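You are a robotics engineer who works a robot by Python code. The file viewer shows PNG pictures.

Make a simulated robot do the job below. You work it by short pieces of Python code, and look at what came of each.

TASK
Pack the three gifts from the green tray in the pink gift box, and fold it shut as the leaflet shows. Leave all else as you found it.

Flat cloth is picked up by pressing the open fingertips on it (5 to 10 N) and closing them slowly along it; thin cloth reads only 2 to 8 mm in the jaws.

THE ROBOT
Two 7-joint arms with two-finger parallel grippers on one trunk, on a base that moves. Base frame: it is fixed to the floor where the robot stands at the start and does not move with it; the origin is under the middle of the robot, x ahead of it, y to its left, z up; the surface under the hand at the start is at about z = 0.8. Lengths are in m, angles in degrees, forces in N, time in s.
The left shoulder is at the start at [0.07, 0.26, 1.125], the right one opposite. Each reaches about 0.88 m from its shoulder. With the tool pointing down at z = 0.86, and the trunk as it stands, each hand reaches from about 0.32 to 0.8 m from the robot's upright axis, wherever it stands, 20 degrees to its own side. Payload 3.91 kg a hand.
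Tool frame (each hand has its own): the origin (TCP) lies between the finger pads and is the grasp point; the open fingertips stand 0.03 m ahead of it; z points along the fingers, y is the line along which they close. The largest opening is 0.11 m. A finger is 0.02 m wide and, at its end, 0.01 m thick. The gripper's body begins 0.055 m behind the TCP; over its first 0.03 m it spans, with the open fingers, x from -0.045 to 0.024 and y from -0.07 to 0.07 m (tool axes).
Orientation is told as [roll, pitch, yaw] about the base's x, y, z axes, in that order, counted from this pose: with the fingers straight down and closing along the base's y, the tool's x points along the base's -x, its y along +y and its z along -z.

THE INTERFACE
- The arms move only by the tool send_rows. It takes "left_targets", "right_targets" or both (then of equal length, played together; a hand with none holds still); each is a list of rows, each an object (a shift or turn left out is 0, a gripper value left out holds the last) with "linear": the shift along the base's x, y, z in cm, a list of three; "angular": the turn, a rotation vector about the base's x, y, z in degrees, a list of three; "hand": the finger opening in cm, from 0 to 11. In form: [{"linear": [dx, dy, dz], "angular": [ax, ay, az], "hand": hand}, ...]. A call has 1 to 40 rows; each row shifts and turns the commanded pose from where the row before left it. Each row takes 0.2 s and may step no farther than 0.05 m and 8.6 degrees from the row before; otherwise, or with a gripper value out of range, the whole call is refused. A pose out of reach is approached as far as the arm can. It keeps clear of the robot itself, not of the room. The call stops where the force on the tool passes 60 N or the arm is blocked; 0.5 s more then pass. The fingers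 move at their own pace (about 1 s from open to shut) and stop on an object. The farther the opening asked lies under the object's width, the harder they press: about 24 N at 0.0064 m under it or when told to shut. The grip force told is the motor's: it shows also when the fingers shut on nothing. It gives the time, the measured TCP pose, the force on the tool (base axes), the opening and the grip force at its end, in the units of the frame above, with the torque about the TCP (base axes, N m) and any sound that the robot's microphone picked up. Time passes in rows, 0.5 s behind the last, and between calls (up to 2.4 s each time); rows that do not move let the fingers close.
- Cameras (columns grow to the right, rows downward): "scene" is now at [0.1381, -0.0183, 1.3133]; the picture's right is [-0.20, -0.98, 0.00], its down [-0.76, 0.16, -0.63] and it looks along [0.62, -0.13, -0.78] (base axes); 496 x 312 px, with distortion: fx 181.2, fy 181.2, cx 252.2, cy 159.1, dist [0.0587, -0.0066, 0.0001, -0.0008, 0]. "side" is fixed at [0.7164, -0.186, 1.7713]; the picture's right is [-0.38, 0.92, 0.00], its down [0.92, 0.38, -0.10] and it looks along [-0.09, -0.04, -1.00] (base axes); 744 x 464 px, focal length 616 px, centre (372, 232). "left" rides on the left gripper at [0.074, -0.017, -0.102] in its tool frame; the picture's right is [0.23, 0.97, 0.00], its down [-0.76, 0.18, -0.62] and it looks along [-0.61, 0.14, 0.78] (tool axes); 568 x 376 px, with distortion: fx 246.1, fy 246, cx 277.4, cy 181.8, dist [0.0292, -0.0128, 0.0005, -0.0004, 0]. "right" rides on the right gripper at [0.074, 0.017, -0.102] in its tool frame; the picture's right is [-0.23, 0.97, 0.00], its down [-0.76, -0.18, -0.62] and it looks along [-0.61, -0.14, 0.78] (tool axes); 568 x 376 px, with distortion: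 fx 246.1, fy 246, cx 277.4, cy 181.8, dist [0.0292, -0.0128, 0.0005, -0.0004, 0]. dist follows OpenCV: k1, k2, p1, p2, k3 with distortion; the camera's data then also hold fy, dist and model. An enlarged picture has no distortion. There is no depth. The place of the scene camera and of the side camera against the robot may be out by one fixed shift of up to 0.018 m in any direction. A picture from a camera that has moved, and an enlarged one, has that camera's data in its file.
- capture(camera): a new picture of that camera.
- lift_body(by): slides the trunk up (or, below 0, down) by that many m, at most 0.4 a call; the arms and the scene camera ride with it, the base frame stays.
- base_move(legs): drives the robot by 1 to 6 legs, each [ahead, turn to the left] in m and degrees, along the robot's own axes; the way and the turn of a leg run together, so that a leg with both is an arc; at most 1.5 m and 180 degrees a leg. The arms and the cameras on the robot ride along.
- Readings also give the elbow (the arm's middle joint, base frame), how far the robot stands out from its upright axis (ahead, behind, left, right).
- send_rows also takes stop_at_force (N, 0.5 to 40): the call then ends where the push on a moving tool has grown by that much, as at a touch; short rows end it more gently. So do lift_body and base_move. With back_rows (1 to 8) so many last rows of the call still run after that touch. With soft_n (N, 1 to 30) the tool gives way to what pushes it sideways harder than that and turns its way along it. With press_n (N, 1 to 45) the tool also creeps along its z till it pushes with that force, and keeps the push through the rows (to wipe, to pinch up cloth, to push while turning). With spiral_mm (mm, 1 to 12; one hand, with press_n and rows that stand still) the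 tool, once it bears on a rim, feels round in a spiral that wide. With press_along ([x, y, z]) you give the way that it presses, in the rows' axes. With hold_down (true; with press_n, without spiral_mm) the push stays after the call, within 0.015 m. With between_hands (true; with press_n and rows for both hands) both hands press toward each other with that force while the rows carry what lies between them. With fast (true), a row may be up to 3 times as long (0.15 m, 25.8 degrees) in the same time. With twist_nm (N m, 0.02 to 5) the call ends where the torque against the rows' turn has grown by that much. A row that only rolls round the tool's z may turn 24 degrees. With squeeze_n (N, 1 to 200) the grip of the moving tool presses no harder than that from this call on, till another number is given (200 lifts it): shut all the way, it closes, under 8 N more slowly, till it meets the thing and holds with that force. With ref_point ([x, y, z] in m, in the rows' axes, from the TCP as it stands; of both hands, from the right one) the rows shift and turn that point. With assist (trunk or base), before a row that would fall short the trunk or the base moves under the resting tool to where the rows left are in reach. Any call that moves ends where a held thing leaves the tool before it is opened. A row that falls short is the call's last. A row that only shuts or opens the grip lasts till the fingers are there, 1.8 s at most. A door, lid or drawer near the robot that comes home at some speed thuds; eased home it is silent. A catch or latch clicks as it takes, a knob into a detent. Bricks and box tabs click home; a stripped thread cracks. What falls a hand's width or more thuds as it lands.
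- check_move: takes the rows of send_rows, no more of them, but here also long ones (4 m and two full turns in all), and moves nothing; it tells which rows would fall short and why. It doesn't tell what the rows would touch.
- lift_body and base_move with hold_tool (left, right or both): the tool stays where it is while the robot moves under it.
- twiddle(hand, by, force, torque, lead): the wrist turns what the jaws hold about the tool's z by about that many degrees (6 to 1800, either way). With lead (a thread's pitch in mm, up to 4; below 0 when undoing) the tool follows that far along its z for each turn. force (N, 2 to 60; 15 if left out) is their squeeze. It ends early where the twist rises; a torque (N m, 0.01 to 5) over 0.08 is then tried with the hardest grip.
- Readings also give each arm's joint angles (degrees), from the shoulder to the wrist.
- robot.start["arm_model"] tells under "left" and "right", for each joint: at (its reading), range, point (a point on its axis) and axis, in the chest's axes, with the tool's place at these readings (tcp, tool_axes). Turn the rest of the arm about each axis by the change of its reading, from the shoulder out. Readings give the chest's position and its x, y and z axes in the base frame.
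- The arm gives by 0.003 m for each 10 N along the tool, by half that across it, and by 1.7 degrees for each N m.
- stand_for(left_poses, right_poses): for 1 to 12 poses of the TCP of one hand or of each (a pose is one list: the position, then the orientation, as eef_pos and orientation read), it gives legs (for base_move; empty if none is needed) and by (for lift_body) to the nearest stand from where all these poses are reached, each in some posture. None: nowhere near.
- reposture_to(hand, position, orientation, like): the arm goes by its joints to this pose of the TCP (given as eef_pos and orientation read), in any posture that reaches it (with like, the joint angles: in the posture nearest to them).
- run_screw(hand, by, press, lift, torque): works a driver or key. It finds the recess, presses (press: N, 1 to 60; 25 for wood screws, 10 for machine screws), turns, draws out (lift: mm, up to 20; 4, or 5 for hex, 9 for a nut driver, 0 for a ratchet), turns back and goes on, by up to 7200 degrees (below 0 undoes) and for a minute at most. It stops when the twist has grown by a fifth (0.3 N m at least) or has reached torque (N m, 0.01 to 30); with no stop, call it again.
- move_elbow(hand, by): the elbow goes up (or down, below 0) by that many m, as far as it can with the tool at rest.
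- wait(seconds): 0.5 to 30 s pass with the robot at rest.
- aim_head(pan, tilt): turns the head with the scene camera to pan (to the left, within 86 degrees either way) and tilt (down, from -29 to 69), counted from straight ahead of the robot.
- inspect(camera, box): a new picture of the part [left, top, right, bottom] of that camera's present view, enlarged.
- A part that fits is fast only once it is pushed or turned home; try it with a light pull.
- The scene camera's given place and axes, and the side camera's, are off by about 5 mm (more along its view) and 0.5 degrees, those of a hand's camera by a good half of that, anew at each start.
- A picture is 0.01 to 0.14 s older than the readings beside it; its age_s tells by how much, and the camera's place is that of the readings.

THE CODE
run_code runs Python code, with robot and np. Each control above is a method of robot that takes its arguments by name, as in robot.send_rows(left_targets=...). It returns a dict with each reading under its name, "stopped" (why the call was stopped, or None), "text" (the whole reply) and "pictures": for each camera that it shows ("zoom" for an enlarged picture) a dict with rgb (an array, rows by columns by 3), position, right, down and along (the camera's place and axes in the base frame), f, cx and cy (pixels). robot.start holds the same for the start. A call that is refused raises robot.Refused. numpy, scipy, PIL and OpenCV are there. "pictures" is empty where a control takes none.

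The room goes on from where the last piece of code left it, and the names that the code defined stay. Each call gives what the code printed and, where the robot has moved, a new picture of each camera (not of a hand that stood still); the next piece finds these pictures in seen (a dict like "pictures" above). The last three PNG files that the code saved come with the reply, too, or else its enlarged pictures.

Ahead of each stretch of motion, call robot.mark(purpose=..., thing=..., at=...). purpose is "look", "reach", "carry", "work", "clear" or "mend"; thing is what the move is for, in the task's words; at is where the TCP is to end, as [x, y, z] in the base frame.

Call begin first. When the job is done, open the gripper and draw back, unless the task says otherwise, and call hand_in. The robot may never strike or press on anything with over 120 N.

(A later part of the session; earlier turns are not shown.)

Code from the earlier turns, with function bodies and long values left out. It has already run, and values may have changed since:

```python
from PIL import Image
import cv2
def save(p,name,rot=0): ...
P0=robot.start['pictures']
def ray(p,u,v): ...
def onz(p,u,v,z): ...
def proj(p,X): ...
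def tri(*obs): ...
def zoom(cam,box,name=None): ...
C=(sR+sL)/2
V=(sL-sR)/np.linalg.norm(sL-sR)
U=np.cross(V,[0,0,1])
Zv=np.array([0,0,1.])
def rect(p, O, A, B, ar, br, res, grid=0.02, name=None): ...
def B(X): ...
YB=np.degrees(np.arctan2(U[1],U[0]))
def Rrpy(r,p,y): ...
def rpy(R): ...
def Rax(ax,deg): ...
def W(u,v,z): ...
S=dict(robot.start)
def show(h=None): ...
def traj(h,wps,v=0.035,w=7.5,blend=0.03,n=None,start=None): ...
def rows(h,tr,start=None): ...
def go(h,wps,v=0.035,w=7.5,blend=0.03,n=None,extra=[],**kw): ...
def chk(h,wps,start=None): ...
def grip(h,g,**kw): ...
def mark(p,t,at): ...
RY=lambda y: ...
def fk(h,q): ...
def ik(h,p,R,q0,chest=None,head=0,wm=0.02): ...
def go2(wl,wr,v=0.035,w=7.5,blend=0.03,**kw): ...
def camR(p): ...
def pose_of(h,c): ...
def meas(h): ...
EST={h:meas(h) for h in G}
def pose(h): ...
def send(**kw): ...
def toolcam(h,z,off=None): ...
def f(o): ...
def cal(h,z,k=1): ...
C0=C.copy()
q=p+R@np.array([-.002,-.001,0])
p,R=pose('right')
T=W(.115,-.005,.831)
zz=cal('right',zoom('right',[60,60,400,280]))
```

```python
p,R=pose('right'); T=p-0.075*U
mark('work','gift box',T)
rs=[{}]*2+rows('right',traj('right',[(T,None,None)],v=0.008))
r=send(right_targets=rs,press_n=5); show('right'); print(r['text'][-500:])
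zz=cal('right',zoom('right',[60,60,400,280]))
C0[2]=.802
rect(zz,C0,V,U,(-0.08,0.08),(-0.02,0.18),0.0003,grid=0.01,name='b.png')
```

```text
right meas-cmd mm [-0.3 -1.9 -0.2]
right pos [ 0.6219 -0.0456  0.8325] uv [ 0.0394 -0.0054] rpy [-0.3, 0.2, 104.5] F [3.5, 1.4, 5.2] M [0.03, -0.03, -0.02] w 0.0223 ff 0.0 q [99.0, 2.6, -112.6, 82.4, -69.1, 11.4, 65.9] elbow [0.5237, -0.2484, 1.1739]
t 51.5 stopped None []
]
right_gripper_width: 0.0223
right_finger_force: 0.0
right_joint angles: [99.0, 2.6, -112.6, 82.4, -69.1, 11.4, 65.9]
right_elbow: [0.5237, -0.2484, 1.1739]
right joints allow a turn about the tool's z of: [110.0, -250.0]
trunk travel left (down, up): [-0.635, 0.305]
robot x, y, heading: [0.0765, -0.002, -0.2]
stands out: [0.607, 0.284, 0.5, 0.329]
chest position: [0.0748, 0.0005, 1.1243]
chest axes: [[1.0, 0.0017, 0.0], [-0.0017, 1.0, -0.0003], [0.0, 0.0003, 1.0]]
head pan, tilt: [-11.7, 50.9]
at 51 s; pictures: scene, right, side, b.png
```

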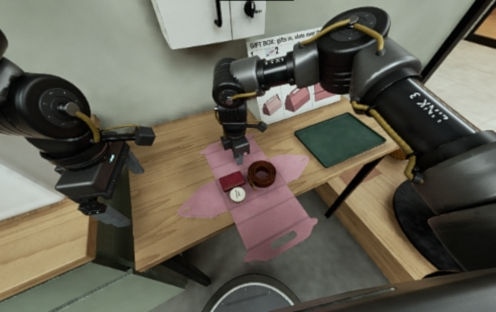

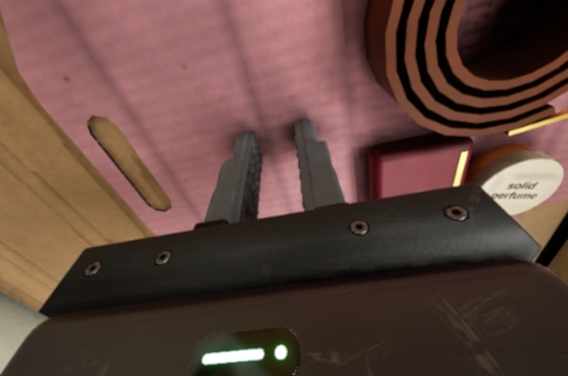

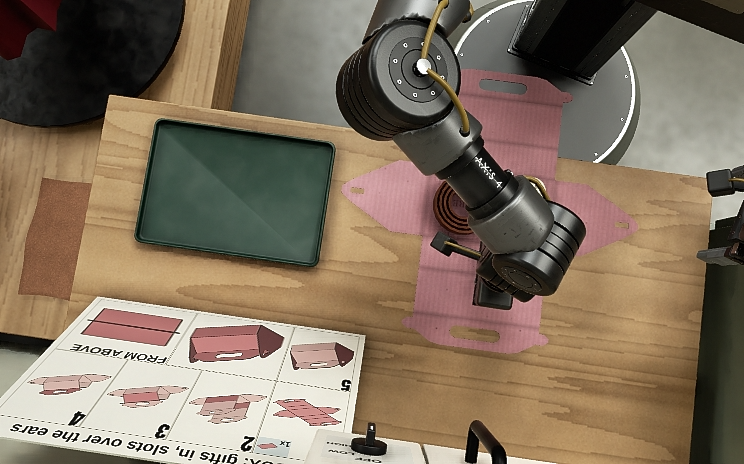

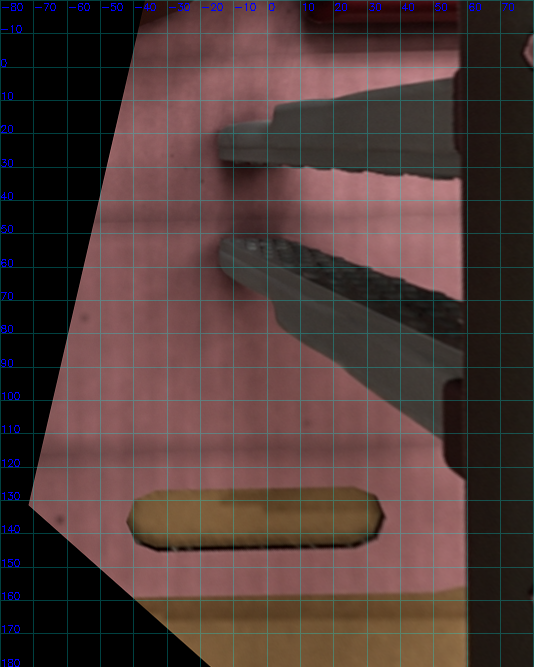

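```python
sd=P0['side']
for uv in ((530,358),(510,366),(555,352)): print(B(onz(sd,*uv,1.09)))
def arc(p,R,H,ax,angs,k=1.0,tip=0.03):
    t=p+R[:,2]*tip; out=[]
    for a in angs:
        Rn=Rax(ax,a*k if np.isscalar(k) else k(a))@R; out.append((H+Rax(ax,a)@(t-H)-Rn[:,2]*tip,Rn,None))
    return out
T=W(.1513,.004,.831); H=W(-.0045,0,.802)
A=arc(T,RY(YB+91),H,-V,[20,40,60,70,80,90,100,110])
r=chk('right',[(T,RY(YB+91),None)]+A)
q=S['right_joint angles']
for p,R,_ in [(T,RY(YB+91),None)]+A:
    q,e1,e2=ik('right',p,R,q); pts=fk('right',q)[2]+S['chest position']; print(q,e1,e2,'elbow',pts[3],'wrist',pts[4])
```

```text
[0.1409 0.0154 0.284 ]
[ 0.1525 -0.0051  0.284 ]
[0.1307 0.0417 0.284 ]
right hand would fall short: row 5, 6, 7, 8, 9 (row 5: joint 5 at its end (1 is at the shoulder); short by 0.004 m and 2.0 degrees; another posture of the arm reaches the last pose; with assist the robot looks for a place from which the rows are in reach)
[  96.  -19. -140.   35.  -59.   45.   49.] 0.0001 0.0 elbow [ 0.4964 -0.1176  1.1375] wrist [0.6782 0.0156 1.0737]
[ 102.    1. -112.   76.  -62.   -1.   62.] 0.0 0.0 elbow [ 0.5175 -0.2375  1.1918] wrist [ 0.6223 -0.0371  1.1308]
[ 107.    8. -111.  103.  -61.  -27.   78.] 0.0 0.0 elbow [ 0.51   -0.2836  1.2245] wrist [ 0.5426 -0.065   1.1472]
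[ 115.   -1. -124.  123.  -68.  -53.  111.] 0.0 0.0 elbow [ 0.4944 -0.2273  1.2684] wrist [ 0.4506 -0.0536  1.1175]
[ 121.  -23. -142.  130.  -84.  -61.  158.] 0.0017 0.8 elbow [ 0.4493 -0.0942  1.279 ] wrist [ 0.3898 -0.0311  1.0615]
[ 123.  -23. -143.  133.  -84.  -64.  161.] 0.0228 10.9 elbow [ 0.4441 -0.0946  1.2894] wrist [ 0.3848 -0.0417  1.069 ]
[ 124.  -23. -144.  136.  -84.  -67.  162.] 0.0448 21.3 elbow [ 0.4415 -0.095   1.2944] wrist [ 0.3786 -0.0524  1.0728]
[ 124.  -23. -146.  137.  -84.  -71.  162.] 0.0673 31.8 elbow [ 0.4421 -0.0958  1.2941] wrist [ 0.3798 -0.0606  1.0711]
[  53.   20.  -74.  144.  -84. -115.   54.] 0.0303 18.3 elbow [ 0.4418 -0.361   0.9111] wrist [ 0.3838 -0.1571  1.0106]
at 51 s; pictures: scene, side
```

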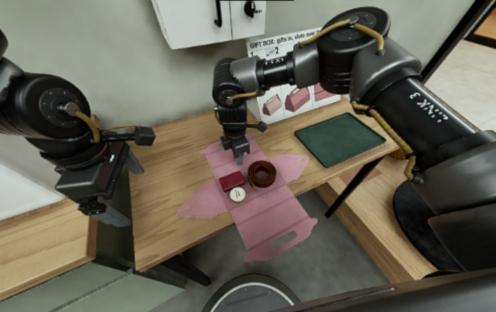

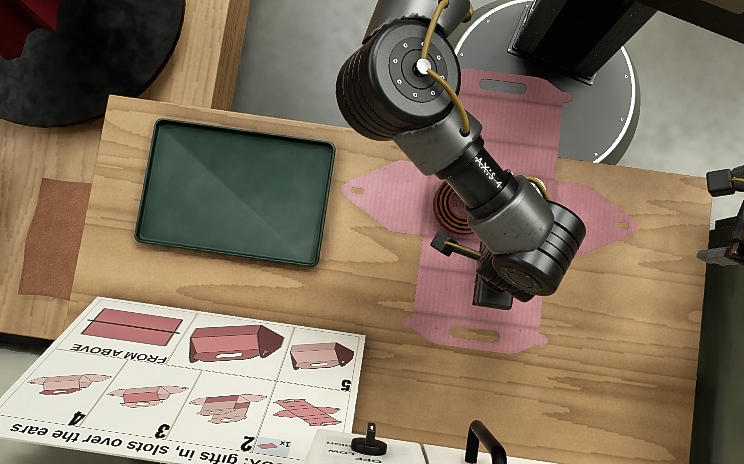

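```python
p,R=pose('right'); T=W(.1513,.002,.831)
mark('reach','gift box far handle',T)
r=go('right',[(p+[0,0,.012],None,None),(T+[0,0,.012],RY(YB+91),None),(T+[0,0,.006],None,None)],v=0.02,blend=0.006)
zz=cal('right',zoom('right',[180,70,380,200],'a.png'))
rect(zz,C0,V,U,(-0.05,0.05),(0.11,0.19),0.00015,grid=0.005,name='b.png')
print(B(EST['right'][0]),EST['right'][0],B(zz['position']))
```

```text
right meas-cmd mm [-1.6  0.3 -3.4]
right pos [ 0.7274 -0.0108  0.833 ] uv [0.1502 0.0021] rpy [0.3, 0.1, 104.9] F [0.1, -0.1, 0.1] M [-0.02, -0.01, -0.04] w 0.0234 ff 0.0 q [94.2, -20.0, -136.6, 28.8, -66.4, 43.3, 41.5] elbow [0.4936, -0.1095, 1.1294]
t 53.6 stopped None []
[0.1507 0.0023 0.0296] [ 0.7278 -0.0105  0.8356] [ 0.1344 -0.0668  0.1289]
at 54 s; pictures: scene, right, side, a.png, b.png
```

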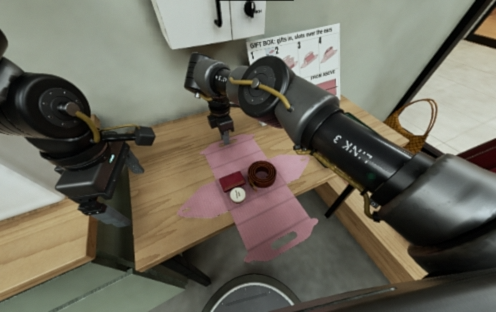

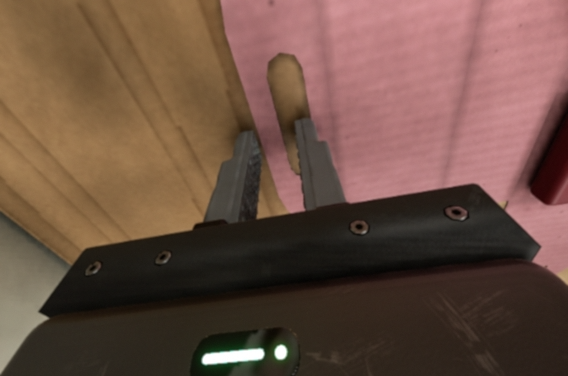

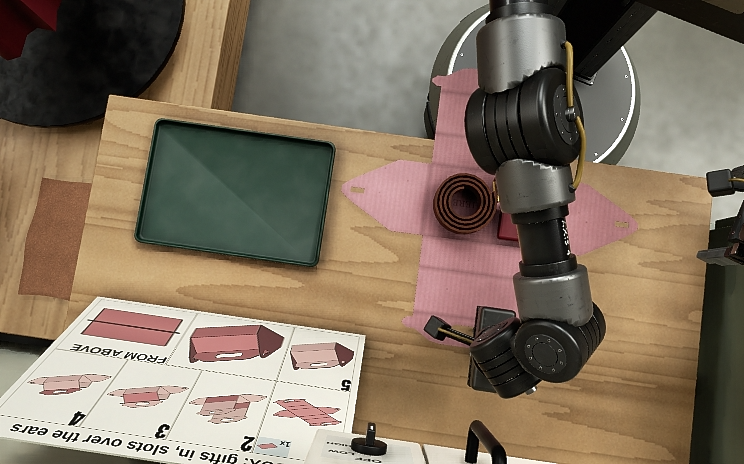

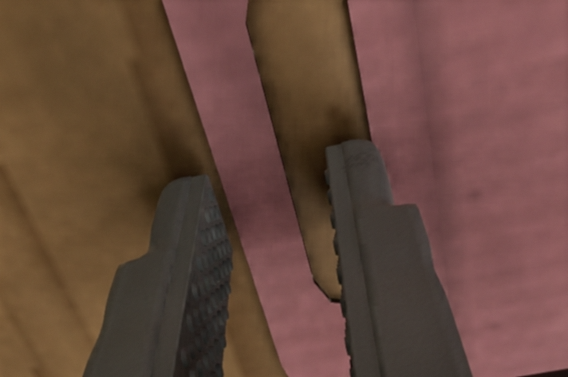

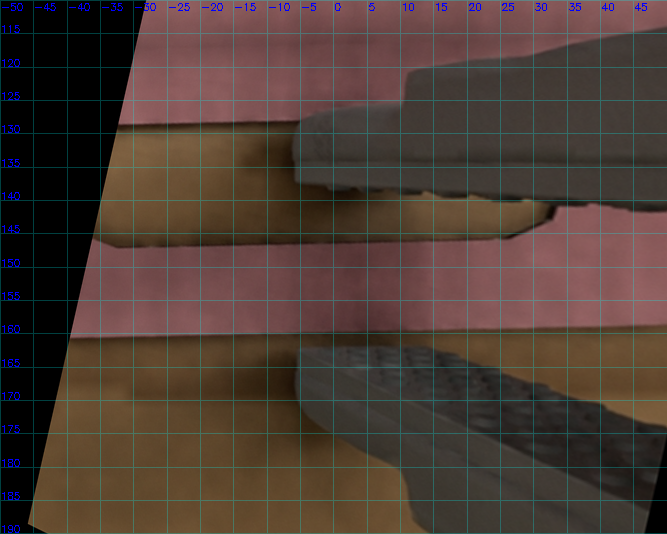

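```python
EST['right']=meas('right'); p,R=pose('right'); q=p+.0035*U
r=go('right',[(q+[0,0,.001],RY(105.5),None),(q+[0,0,-.008],None,None)],v=0.0015,blend=0,stop_at_force=4)
print(EST['right'][0])
zz=cal('right',zoom('right',[200,80,360,190],'a.png'))
rect(zz,C0,V,U,(-0.05,0.05),(0.11,0.19),0.00015,grid=0.005,name='b.png')
```

```text
right meas-cmd mm [1.7 0.3 4.6]
right pos [ 0.7318 -0.0097  0.8302] uv [0.1548 0.0021] rpy [0.1, -0.3, 105.9] F [-0.3, -0.5, -0.7] M [-0.02, 0.01, -0.03] w 0.0233 ff 0.0 q [94.2, -20.4, -141.0, 29.2, -61.6, 46.6, 44.3] elbow [0.4925, -0.1106, 1.126]
t 56.3 stopped stopped in row 11 (right hand): the force on the tool changed by as much as was asked; the commanded pose now lies on the row's line, as far along as the tool got []
[ 0.732  -0.0092  0.8302]
at 56 s; pictures: scene, right, side, a.png, b.png
```

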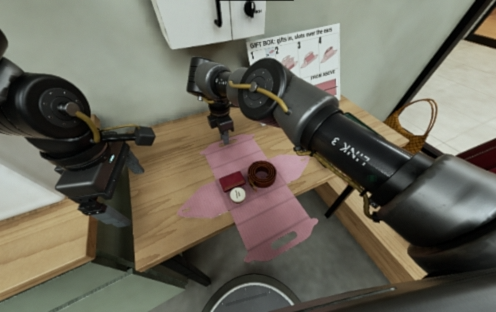

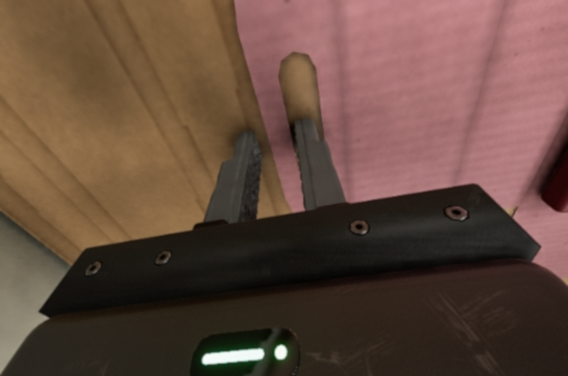

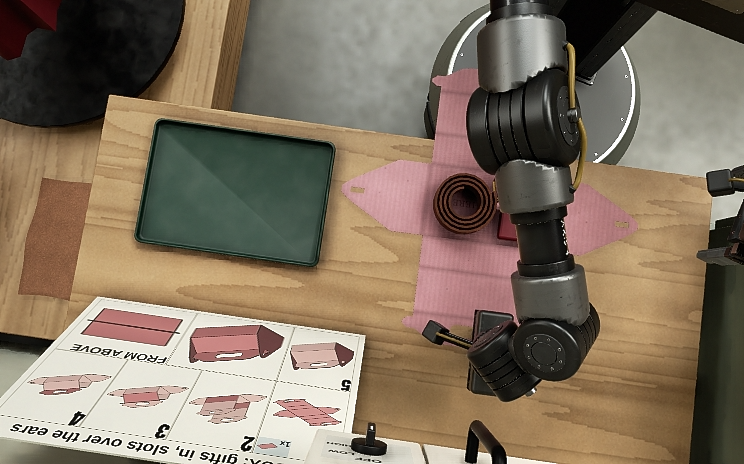

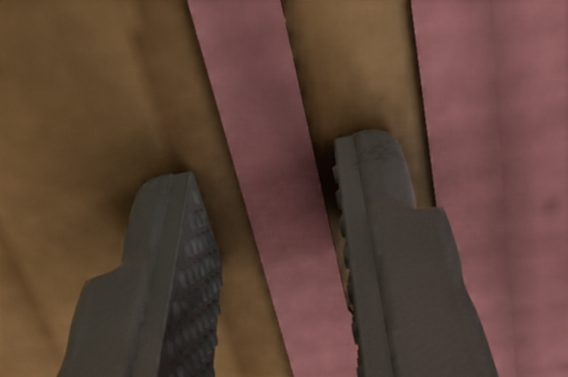

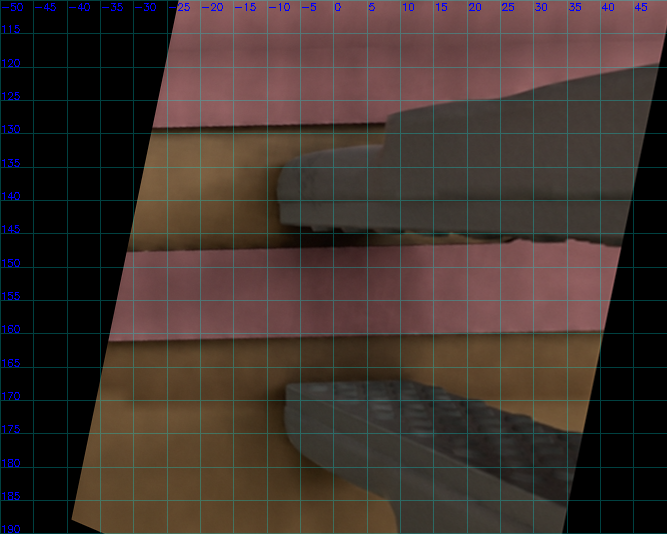

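```python
r=send(right_targets=[{'linear':[float(x) for x in -0.12*U]},{},{},{'hand':0}],press_n=2.5,squeeze_n=9); show('right')
zz=cal('right',zoom('right',[200,80,360,190],'a.png'))
```

```text
right meas-cmd mm [-0.6 -0.9 -0.1]
right pos [ 0.7312 -0.0102  0.8302] uv [0.1541 0.0017] rpy [-0.1, -0.2, 105.8] F [0.6, 0.3, 3.1] M [-0.04, 0.01, -0.04] w 0.0129 ff 8.2 q [94.4, -19.7, -139.0, 30.1, -62.6, 44.7, 43.9] elbow [0.4953, -0.1139, 1.1284]
t 58.5 stopped None []
at 59 s; pictures: scene, right, side, a.png
```

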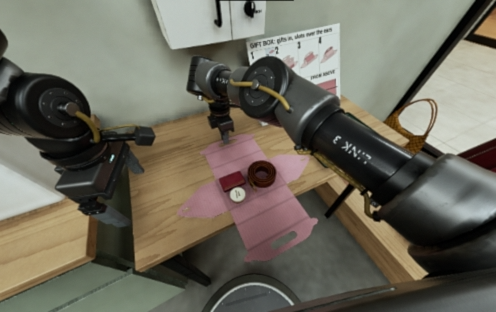

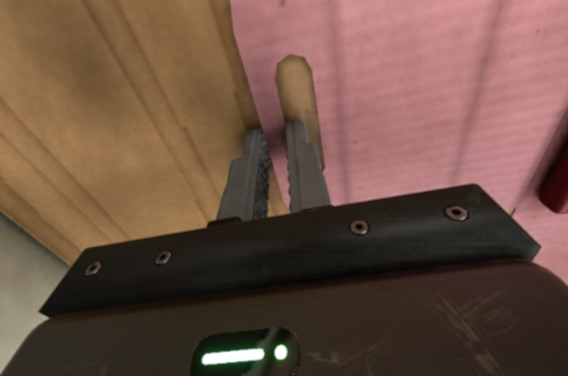

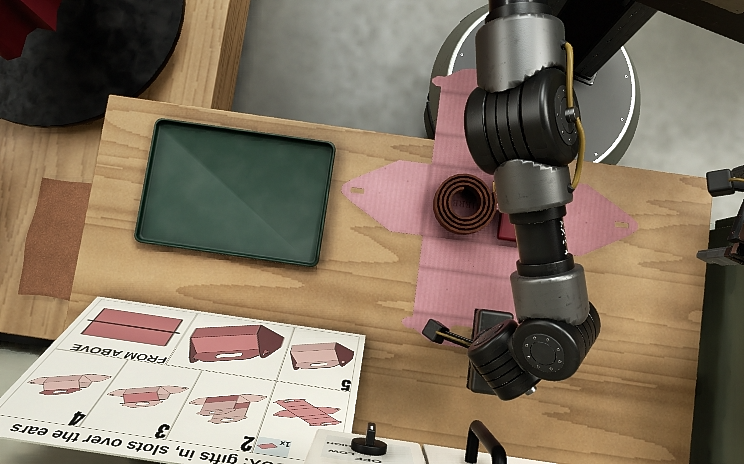

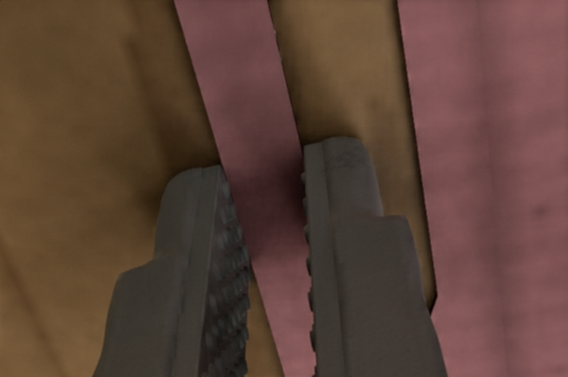

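```python
pg,Rg=pose('right'); Ub=Rax(Zv,1.2)@U; Vb=Rax(Zv,1.2)@V
tg=pg+Rg[:,2]*0.029; H=tg-Ub*0.1575
def chain(a1,a2,a3):
    d=lambda a: Ub*np.cos(np.radians(a))+Zv*np.sin(np.radians(a))
    t=H+.05*d(a1)+.071*d(a2)+.0365*d(a3); Rn=Rax(-Vb,a3)@Rg
    return (t-Rn[:,2]*.029,Rn,None)
def lin(a,b,n): return [tuple(np.array(a)+(np.array(b)-np.array(a))*k/n) for k in range(1,n+1)]
wp=[chain(*a) for a in lin((0,0,0),(38,48,42),12)]
mark('work','gift box far side',wp[-1][0])
r=go('right',wp,v=0.015,w=3.5,blend=0)
z1=zoom('scene',[180,110,320,230],'a.png'); z2=zoom('side',[380,120,600,330],'b.png')
```

```text
right meas-cmd mm [ 33.5   9.6 -34.9]
right pos [ 0.7041 -0.0181  0.8954] uv [0.1259 0.0008] rpy [-25.3, -0.2, 105.8] F [0.5, -0.1, 0.2] M [-0.03, 0.01, -0.04] w 0.0 ff 12.4 q [102.8, 4.7, -109.4, 84.3, -61.8, -8.5, 64.6] elbow [0.5167, -0.2629, 1.1999]
t 60.6 stopped stopped in row 9 (right hand): the held thing left the tool; the commanded pose is now the measured one []
at 61 s; pictures: scene, right, side, a.png, b.png
```

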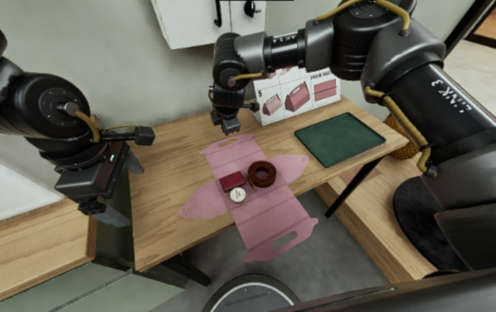

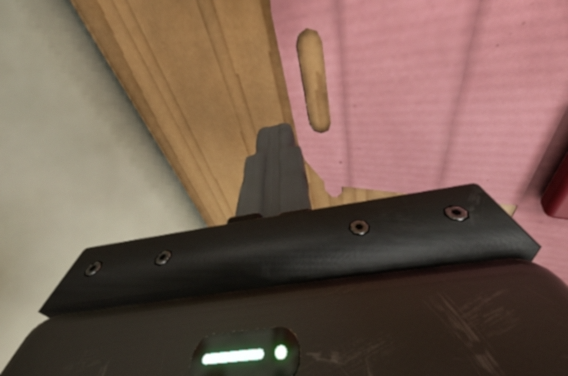

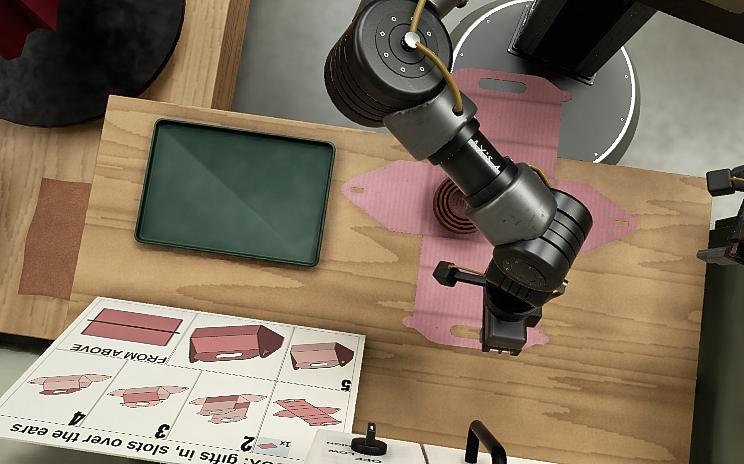

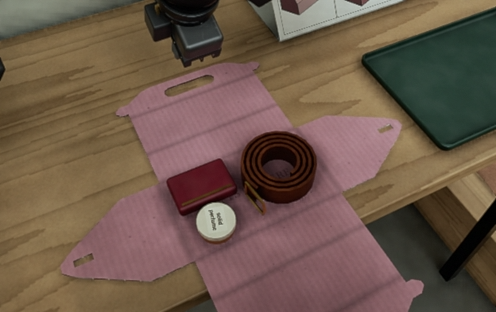

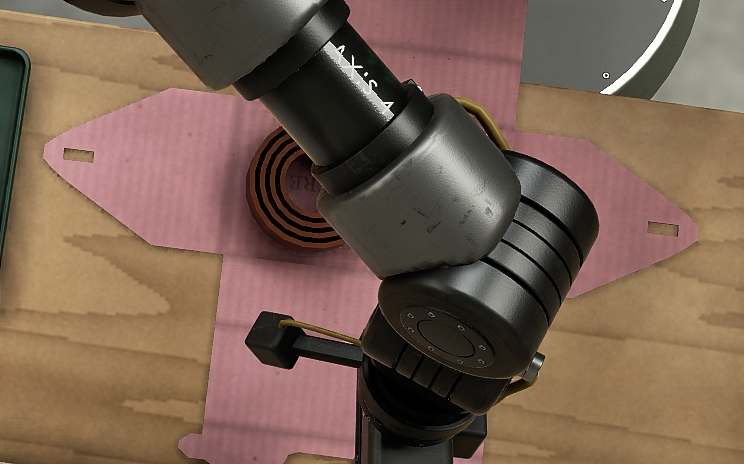

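```python
zz=cal('right',zoom('right',[240,0,568,230],'a.png'))
rect(zz,C0,V,U,(-0.08,0.14),(-0.02,0.19),0.0003,grid=0.01,name='b.png')
z1=zoom('scene',[190,122,270,172],'c.png')
print(B(zz['position']))
```

```text
[ 0.0683 -0.0698  0.1734]
at 61 s; pictures: a.png, b.png, c.png
```

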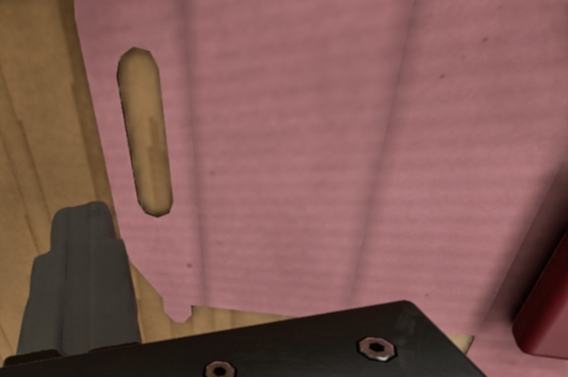

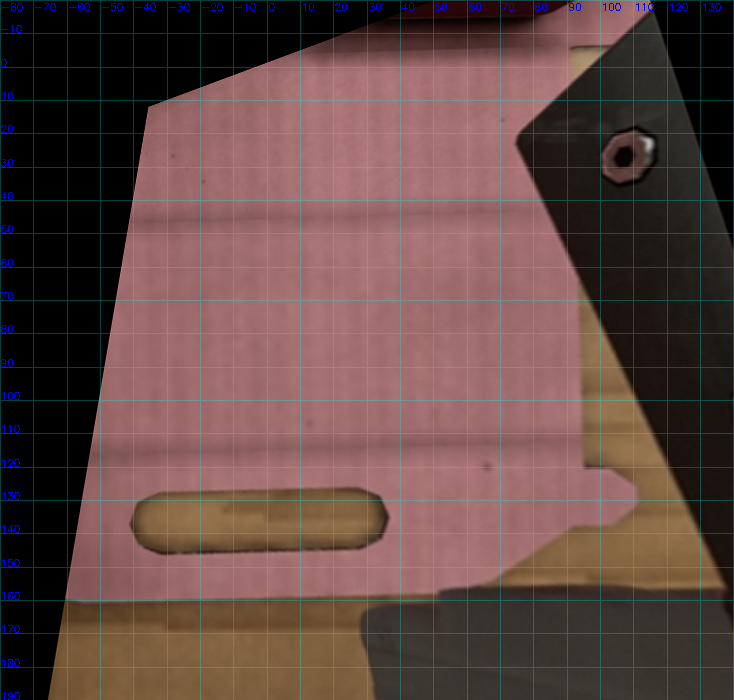

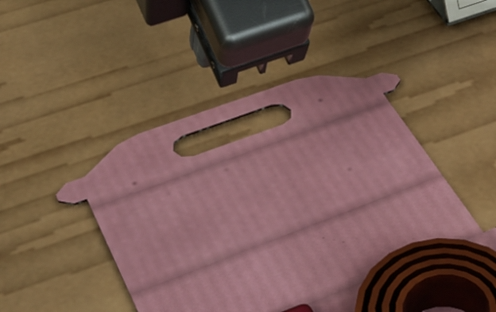

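```python
zb1=zoom('side',[330,55,650,365]); rect(zb1,C-0.065*U,V,U,(-0.26,0.26),(-0.26,0.26),0.0005,name='a.png')
zs1=zoom('scene',[165,125,335,270]); rect(zs1,C-0.065*U,V,U,(-0.26,0.26),(-0.26,0.26),0.0005,name='b.png')
print(B(zs1['position']))
```

```text
[-0.3497  0.1231  0.5073]
at 61 s; pictures: a.png, b.png
```

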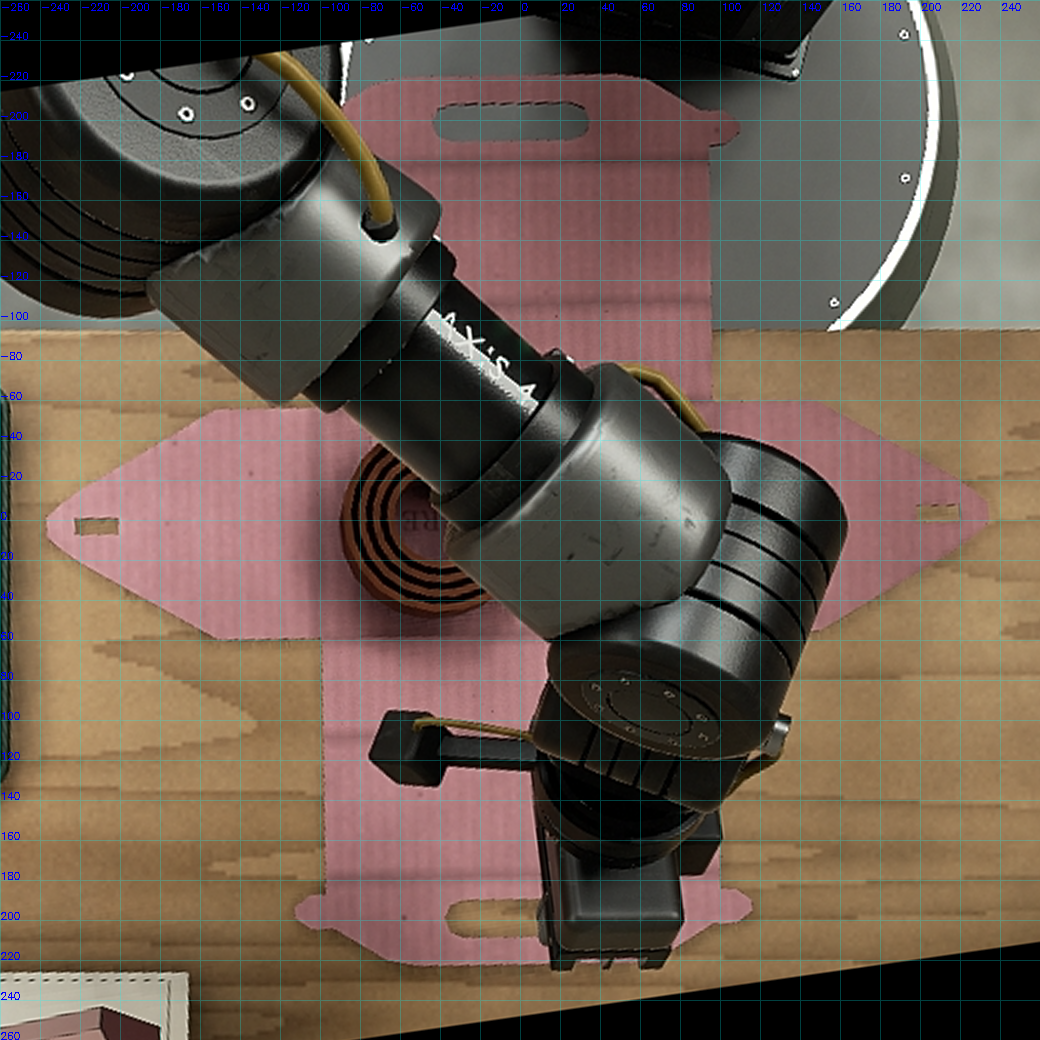

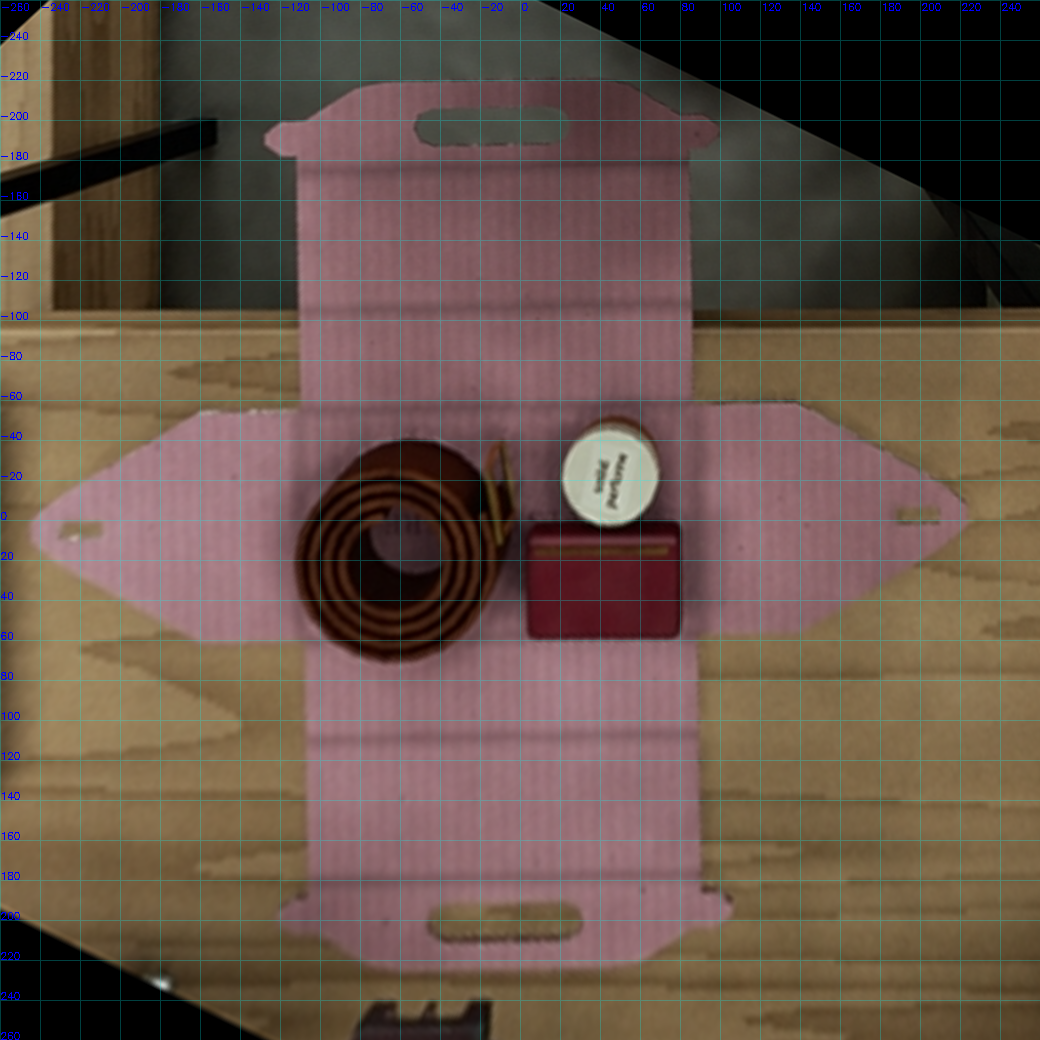

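```python
mark('mend','gift box far handle',pg)
r=go('right',[(pg+[0,0,.022],RY(105.5),2.3),(pg+[0,0,.007],None,None)],v=0.015,w=4,blend=0.006)
r=go('right',[(pg+[0,0,-.005],RY(105.5),None)],v=0.002,stop_at_force=4)
print(EST['right'][0])
zz=cal('right',zoom('right',[200,80,360,190],'a.png'))
rect(zz,C0,V,U,(-0.05,0.05),(0.11,0.19),0.00015,grid=0.005,name='b.png')
```

```text
right meas-cmd mm [-0.3  1.1 -0.4]
right pos [ 0.7304 -0.0098  0.8368] uv [0.1534 0.0023] rpy [-0.1, -0.1, 105.4] F [-0.2, 0.7, 0.8] M [0.01, -0.01, 0.02] w 0.0231 ff 0.1 q [94.4, -20.1, -137.7, 28.5, -65.3, 44.3, 41.8] elbow [0.495, -0.1082, 1.1306]
t 63.1 stopped None []
right meas-cmd mm [-0.2  0.6  5.4]
right pos [ 0.7302 -0.01    0.8301] uv [0.1532 0.0022] rpy [-0.1, 0.0, 105.4] F [0.8, -0.2, -0.5] M [-0.01, 0.01, 0.01] w 0.0228 ff 0.1 q [93.6, -20.6, -139.1, 27.7, -64.2, 45.0, 42.3] elbow [0.4936, -0.1093, 1.1226]
t 65.0 stopped stopped in row 7 (right hand): the force on the tool changed by as much as was asked; the commanded pose now lies on the row's line, as far along as the tool got []
[ 0.73   -0.0097  0.8306]
at 65 s; pictures: scene, right, side, a.png, b.png
```

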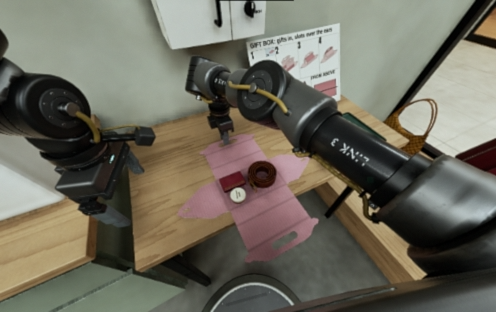

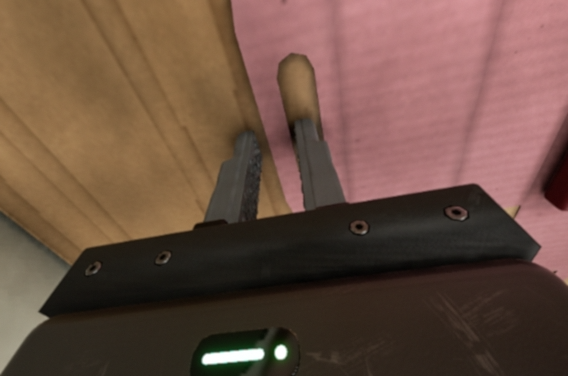

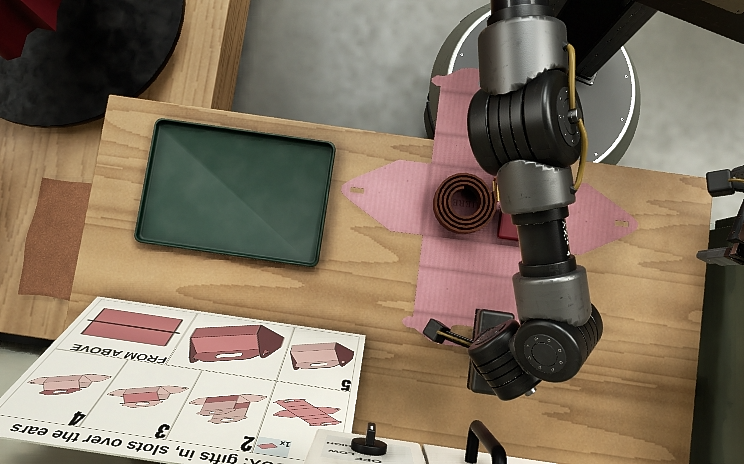

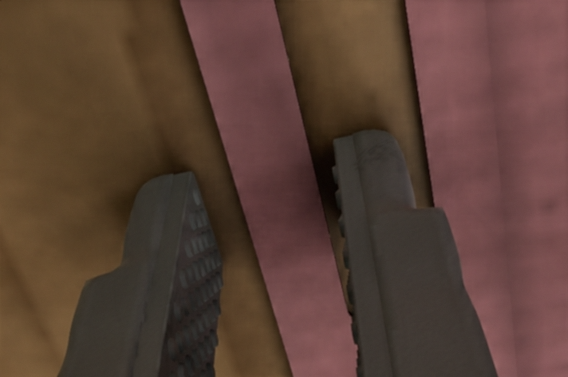

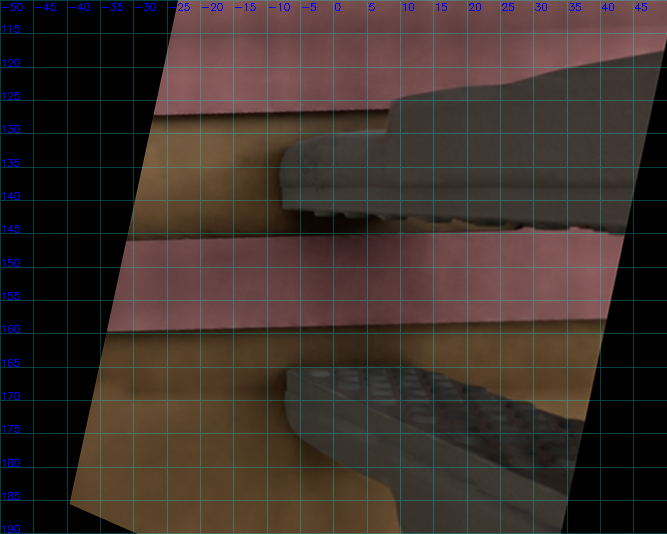

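```python
r=send(right_targets=[{'linear':[float(x) for x in -0.1*U]},{},{},{'hand':0}],press_n=4,squeeze_n=18); show('right')
za=cal('right',zoom('right',[200,40,360,190],'a.png'))
pg,Rg=pose('right'); tg=pg+Rg[:,2]*0.029; H=tg-Ub*0.1575
if S['right_gripper_width']>0.008:
    wp=[chain(*a) for a in lin((0,0,0),(7,7,6),4)]
    mark('work','gift box far side',wp[-1][0])
    r=go('right',wp,v=0.005,w=2,blend=0)
zz=cal('right',zoom('right',[200,40,360,190],'b.png'))
z1=zoom('scene',[180,120,320,230],'c.png')
```

```text
right meas-cmd mm [-0.8 -0.3  0.1]
right pos [ 0.7294 -0.0108  0.8304] uv [0.1522 0.0016] rpy [-0.1, -0.1, 105.6] F [-3.6, -0.5, 3.6] M [-0.05, 0.01, 0.03] w 0.0123 ff 16.3 q [93.7, -20.4, -138.7, 28.0, -64.5, 44.7, 42.0] elbow [0.4951, -0.1083, 1.1252]
t 66.7 stopped None []
right meas-cmd mm [ 3.   0.7 -2. ]
right pos [ 0.7272 -0.0116  0.847 ] uv [0.1498 0.0014] rpy [-6.1, 0.2, 105.6] F [-1.1, 0.0, -1.2] M [-0.05, 0.0, -0.02] w 0.0123 ff 16.1 q [97.3, -10.7, -119.3, 46.3, -67.4, 21.7, 45.6] elbow [0.5098, -0.1645, 1.156]
t 68.2 stopped None []
at 68 s; pictures: scene, right, side, a.png, b.png, c.png
```

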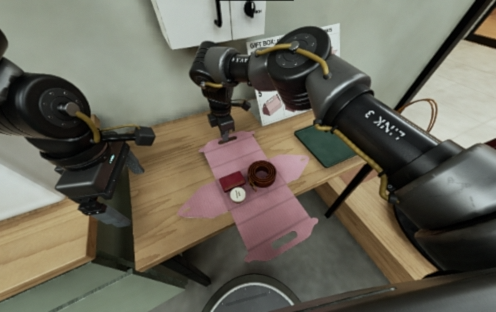

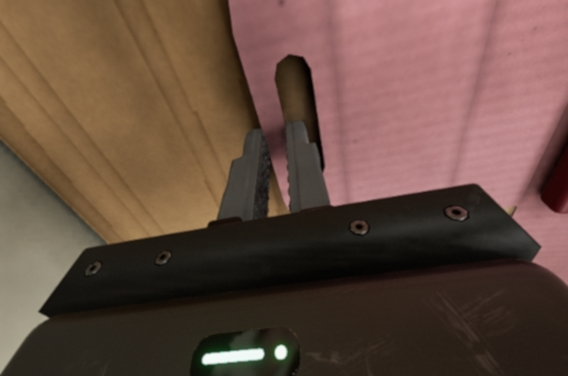

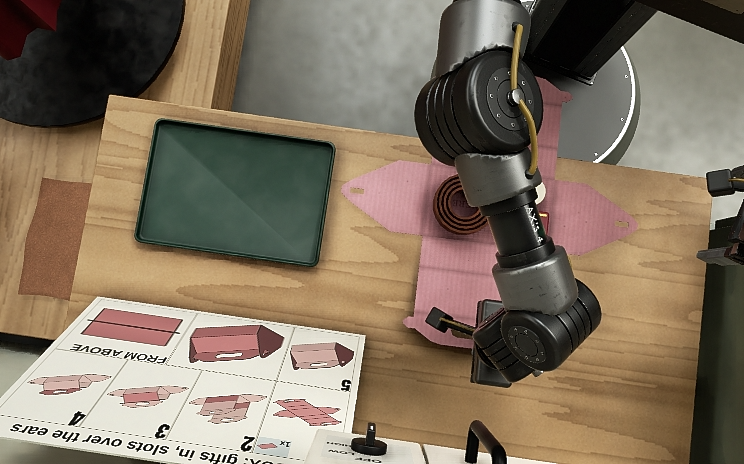

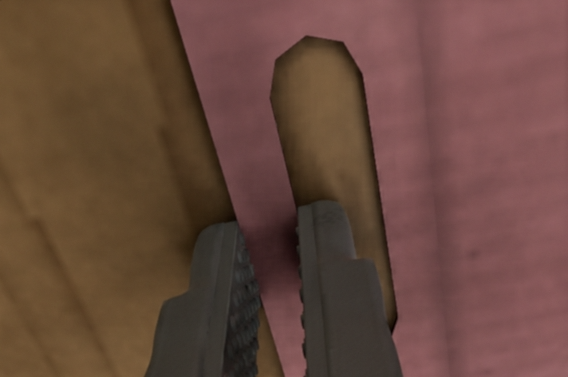

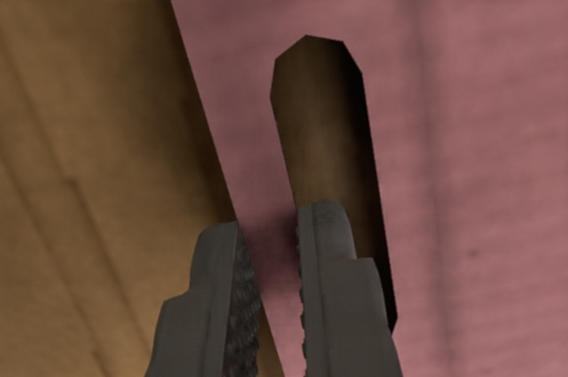

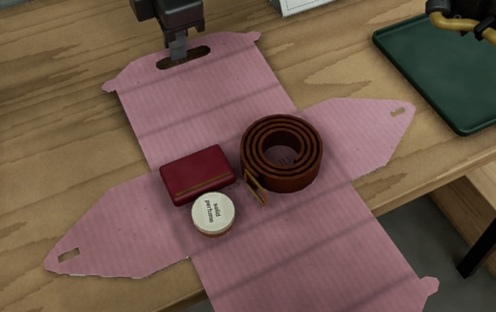

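```python
zs2=zoom('scene',[165,125,335,270])
a=rect(zs1,C-0.065*U,V,U,(-0.26,0.26),(-0.26,0.26),0.0005,grid=0); b=rect(zs2,C-0.065*U,V,U,(-0.26,0.26),(-0.26,0.26),0.0005,name='a.png')
def pinkmask(im):
    im=im.astype(float); return ((im[...,2]>im[...,1]*0.97)&(im[...,0]>im[...,1]*1.15)).astype(np.uint8)
cs,_=cv2.findContours(pinkmask(cv2.GaussianBlur(a,(5,5),0)),cv2.RETR_LIST,cv2.CHAIN_APPROX_NONE); cv2.drawContours(b,[c for c in cs if len(c)>60],-1,(255,255,0),1); Image.fromarray(b).save('a.png')
z2=zoom('right',[300,0,568,230],'b.png')
```

```text
at 68 s; pictures: a.png, b.png
```

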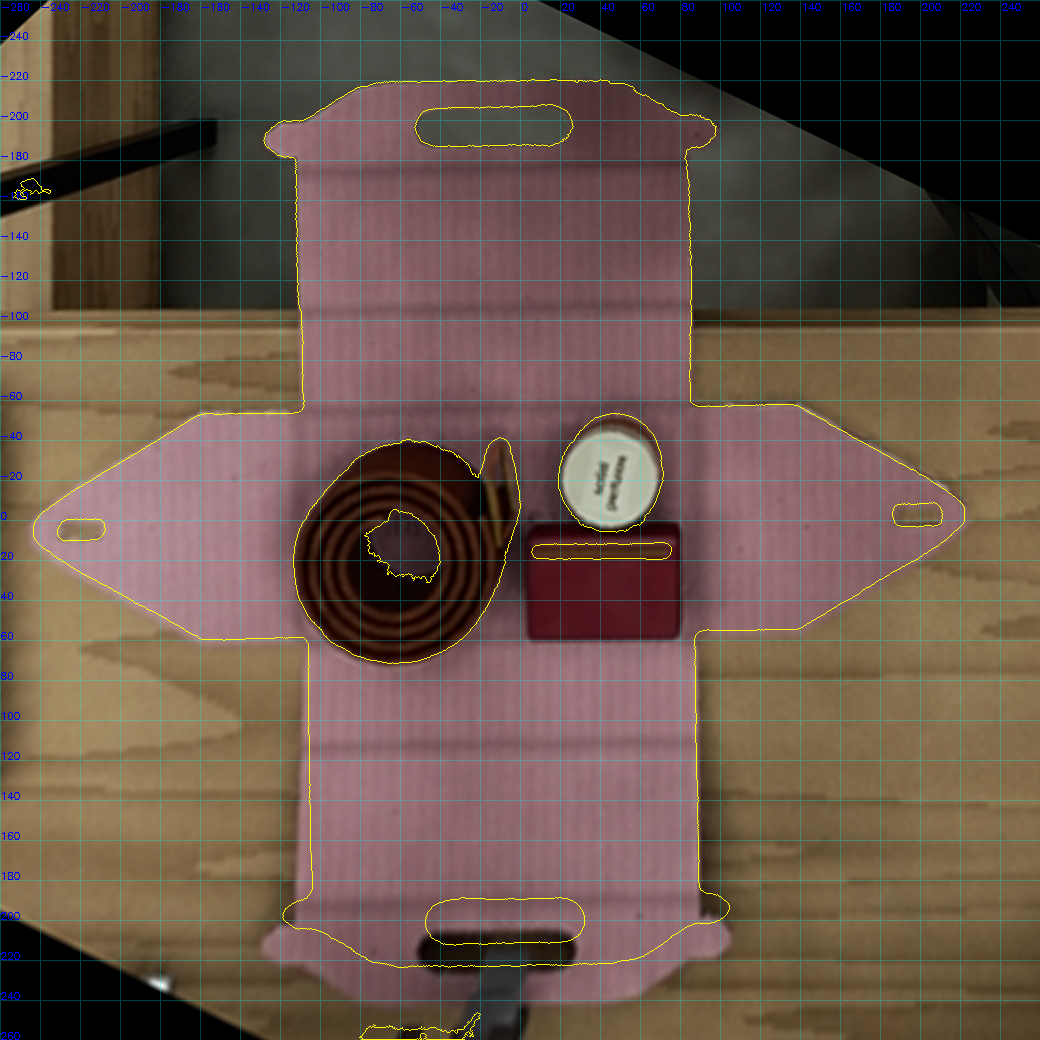

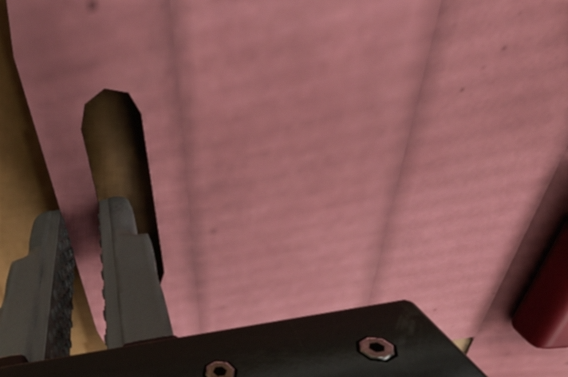

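```python
wp=[chain(*a) for a in lin((6.5,6.5,6),(26,27,27),8)]
mark('work','gift box far side',wp[-1][0])
r=go('right',wp,v=0.008,w=2.5,blend=0,extra=[{},{},{}])
print(r['text'])
zz=cal('right',zoom('right',[200,40,360,190],'b.png'))
z1=zoom('scene',[180,110,320,230],'c.png')
def overlay(name='a.png'):
    zs2=zoom('scene',[165,105,335,270]); b=rect(zs2,C-0.065*U,V,U,(-0.26,0.26),(-0.26,0.30),0.0006)
    a=rect(zs1,C-0.065*U,V,U,(-0.26,0.26),(-0.26,0.30),0.0006,grid=0)
    cs,_=cv2.findContours(pinkmask(cv2.GaussianBlur(a,(5,5),0)),cv2.RETR_LIST,cv2.CHAIN_APPROX_NONE); cv2.drawContours(b,[c for c in cs if len(c)>60],-1,(255,255,0),1); Image.fromarray(b).save(name)
overlay()
```

```text
right meas-cmd mm [-0.   0.6 -0.2]
right pos [ 0.7001 -0.0168  0.898 ] uv [0.1223 0.0031] rpy [-26.8, -0.3, 105.6] F [0.2, -1.2, -0.7] M [0.0, -0.01, 0.01] w 0.0123 ff 16.8 q [102.7, 5.6, -108.7, 86.9, -62.2, -10.9, 66.1] elbow [0.519, -0.2653, 1.1976]
t 71.1 stopped None []
t: 71.1
left_eef_pos: [0.4474, 0.1949, 0.9873]
left_orientation: [-0.1, 0.2, 87.8]
left_wrist_force: [0.0, 0.0, 0.3]
left_mean force: [0.23, 0.33, 0.08]
left_moment: [0.0, 0.02, 0.02]
left_gripper_width: 0.1097
left_finger_force: 0.1
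left_joint angles: [126.0, 30.7, -107.1, 138.5, -67.9, 21.6, -74.9]
left_elbow: [0.4235, 0.4306, 1.3184]
right_eef_pos: [0.7001, -0.0168, 0.898]
right_orientation: [-26.8, -0.3, 105.6]
right_wrist_force: [0.2, -1.2, -0.7]
right_mean force: [0.57, 0.56, -0.52]
right_moment: [0.0, -0.01, 0.01]
right_gripper_width: 0.0123
right_finger_force: 16.8
right_joint angles: [102.7, 5.6, -108.7, 86.9, -62.2, -10.9, 66.1]
right_elbow: [0.519, -0.2653, 1.1976]
right joints allow a turn about the tool's z of: [110.0, -260.0]
trunk travel left (down, up): [-0.635, 0.305]
robot x, y, heading: [0.0765, -0.002, -0.2]
stands out: [0.655, 0.284, 0.5, 0.336]
chest position: [0.0753, 0.0002, 1.1253]
chest axes: [[1.0, 0.0017, -0.0003], [-0.0017, 1.0, -0.0001], [0.0003, 0.0001, 1.0]]
head pan, tilt: [-11.7, 50.9]
at 71 s; pictures: scene, right, side, b.png, c.png, a.png
```

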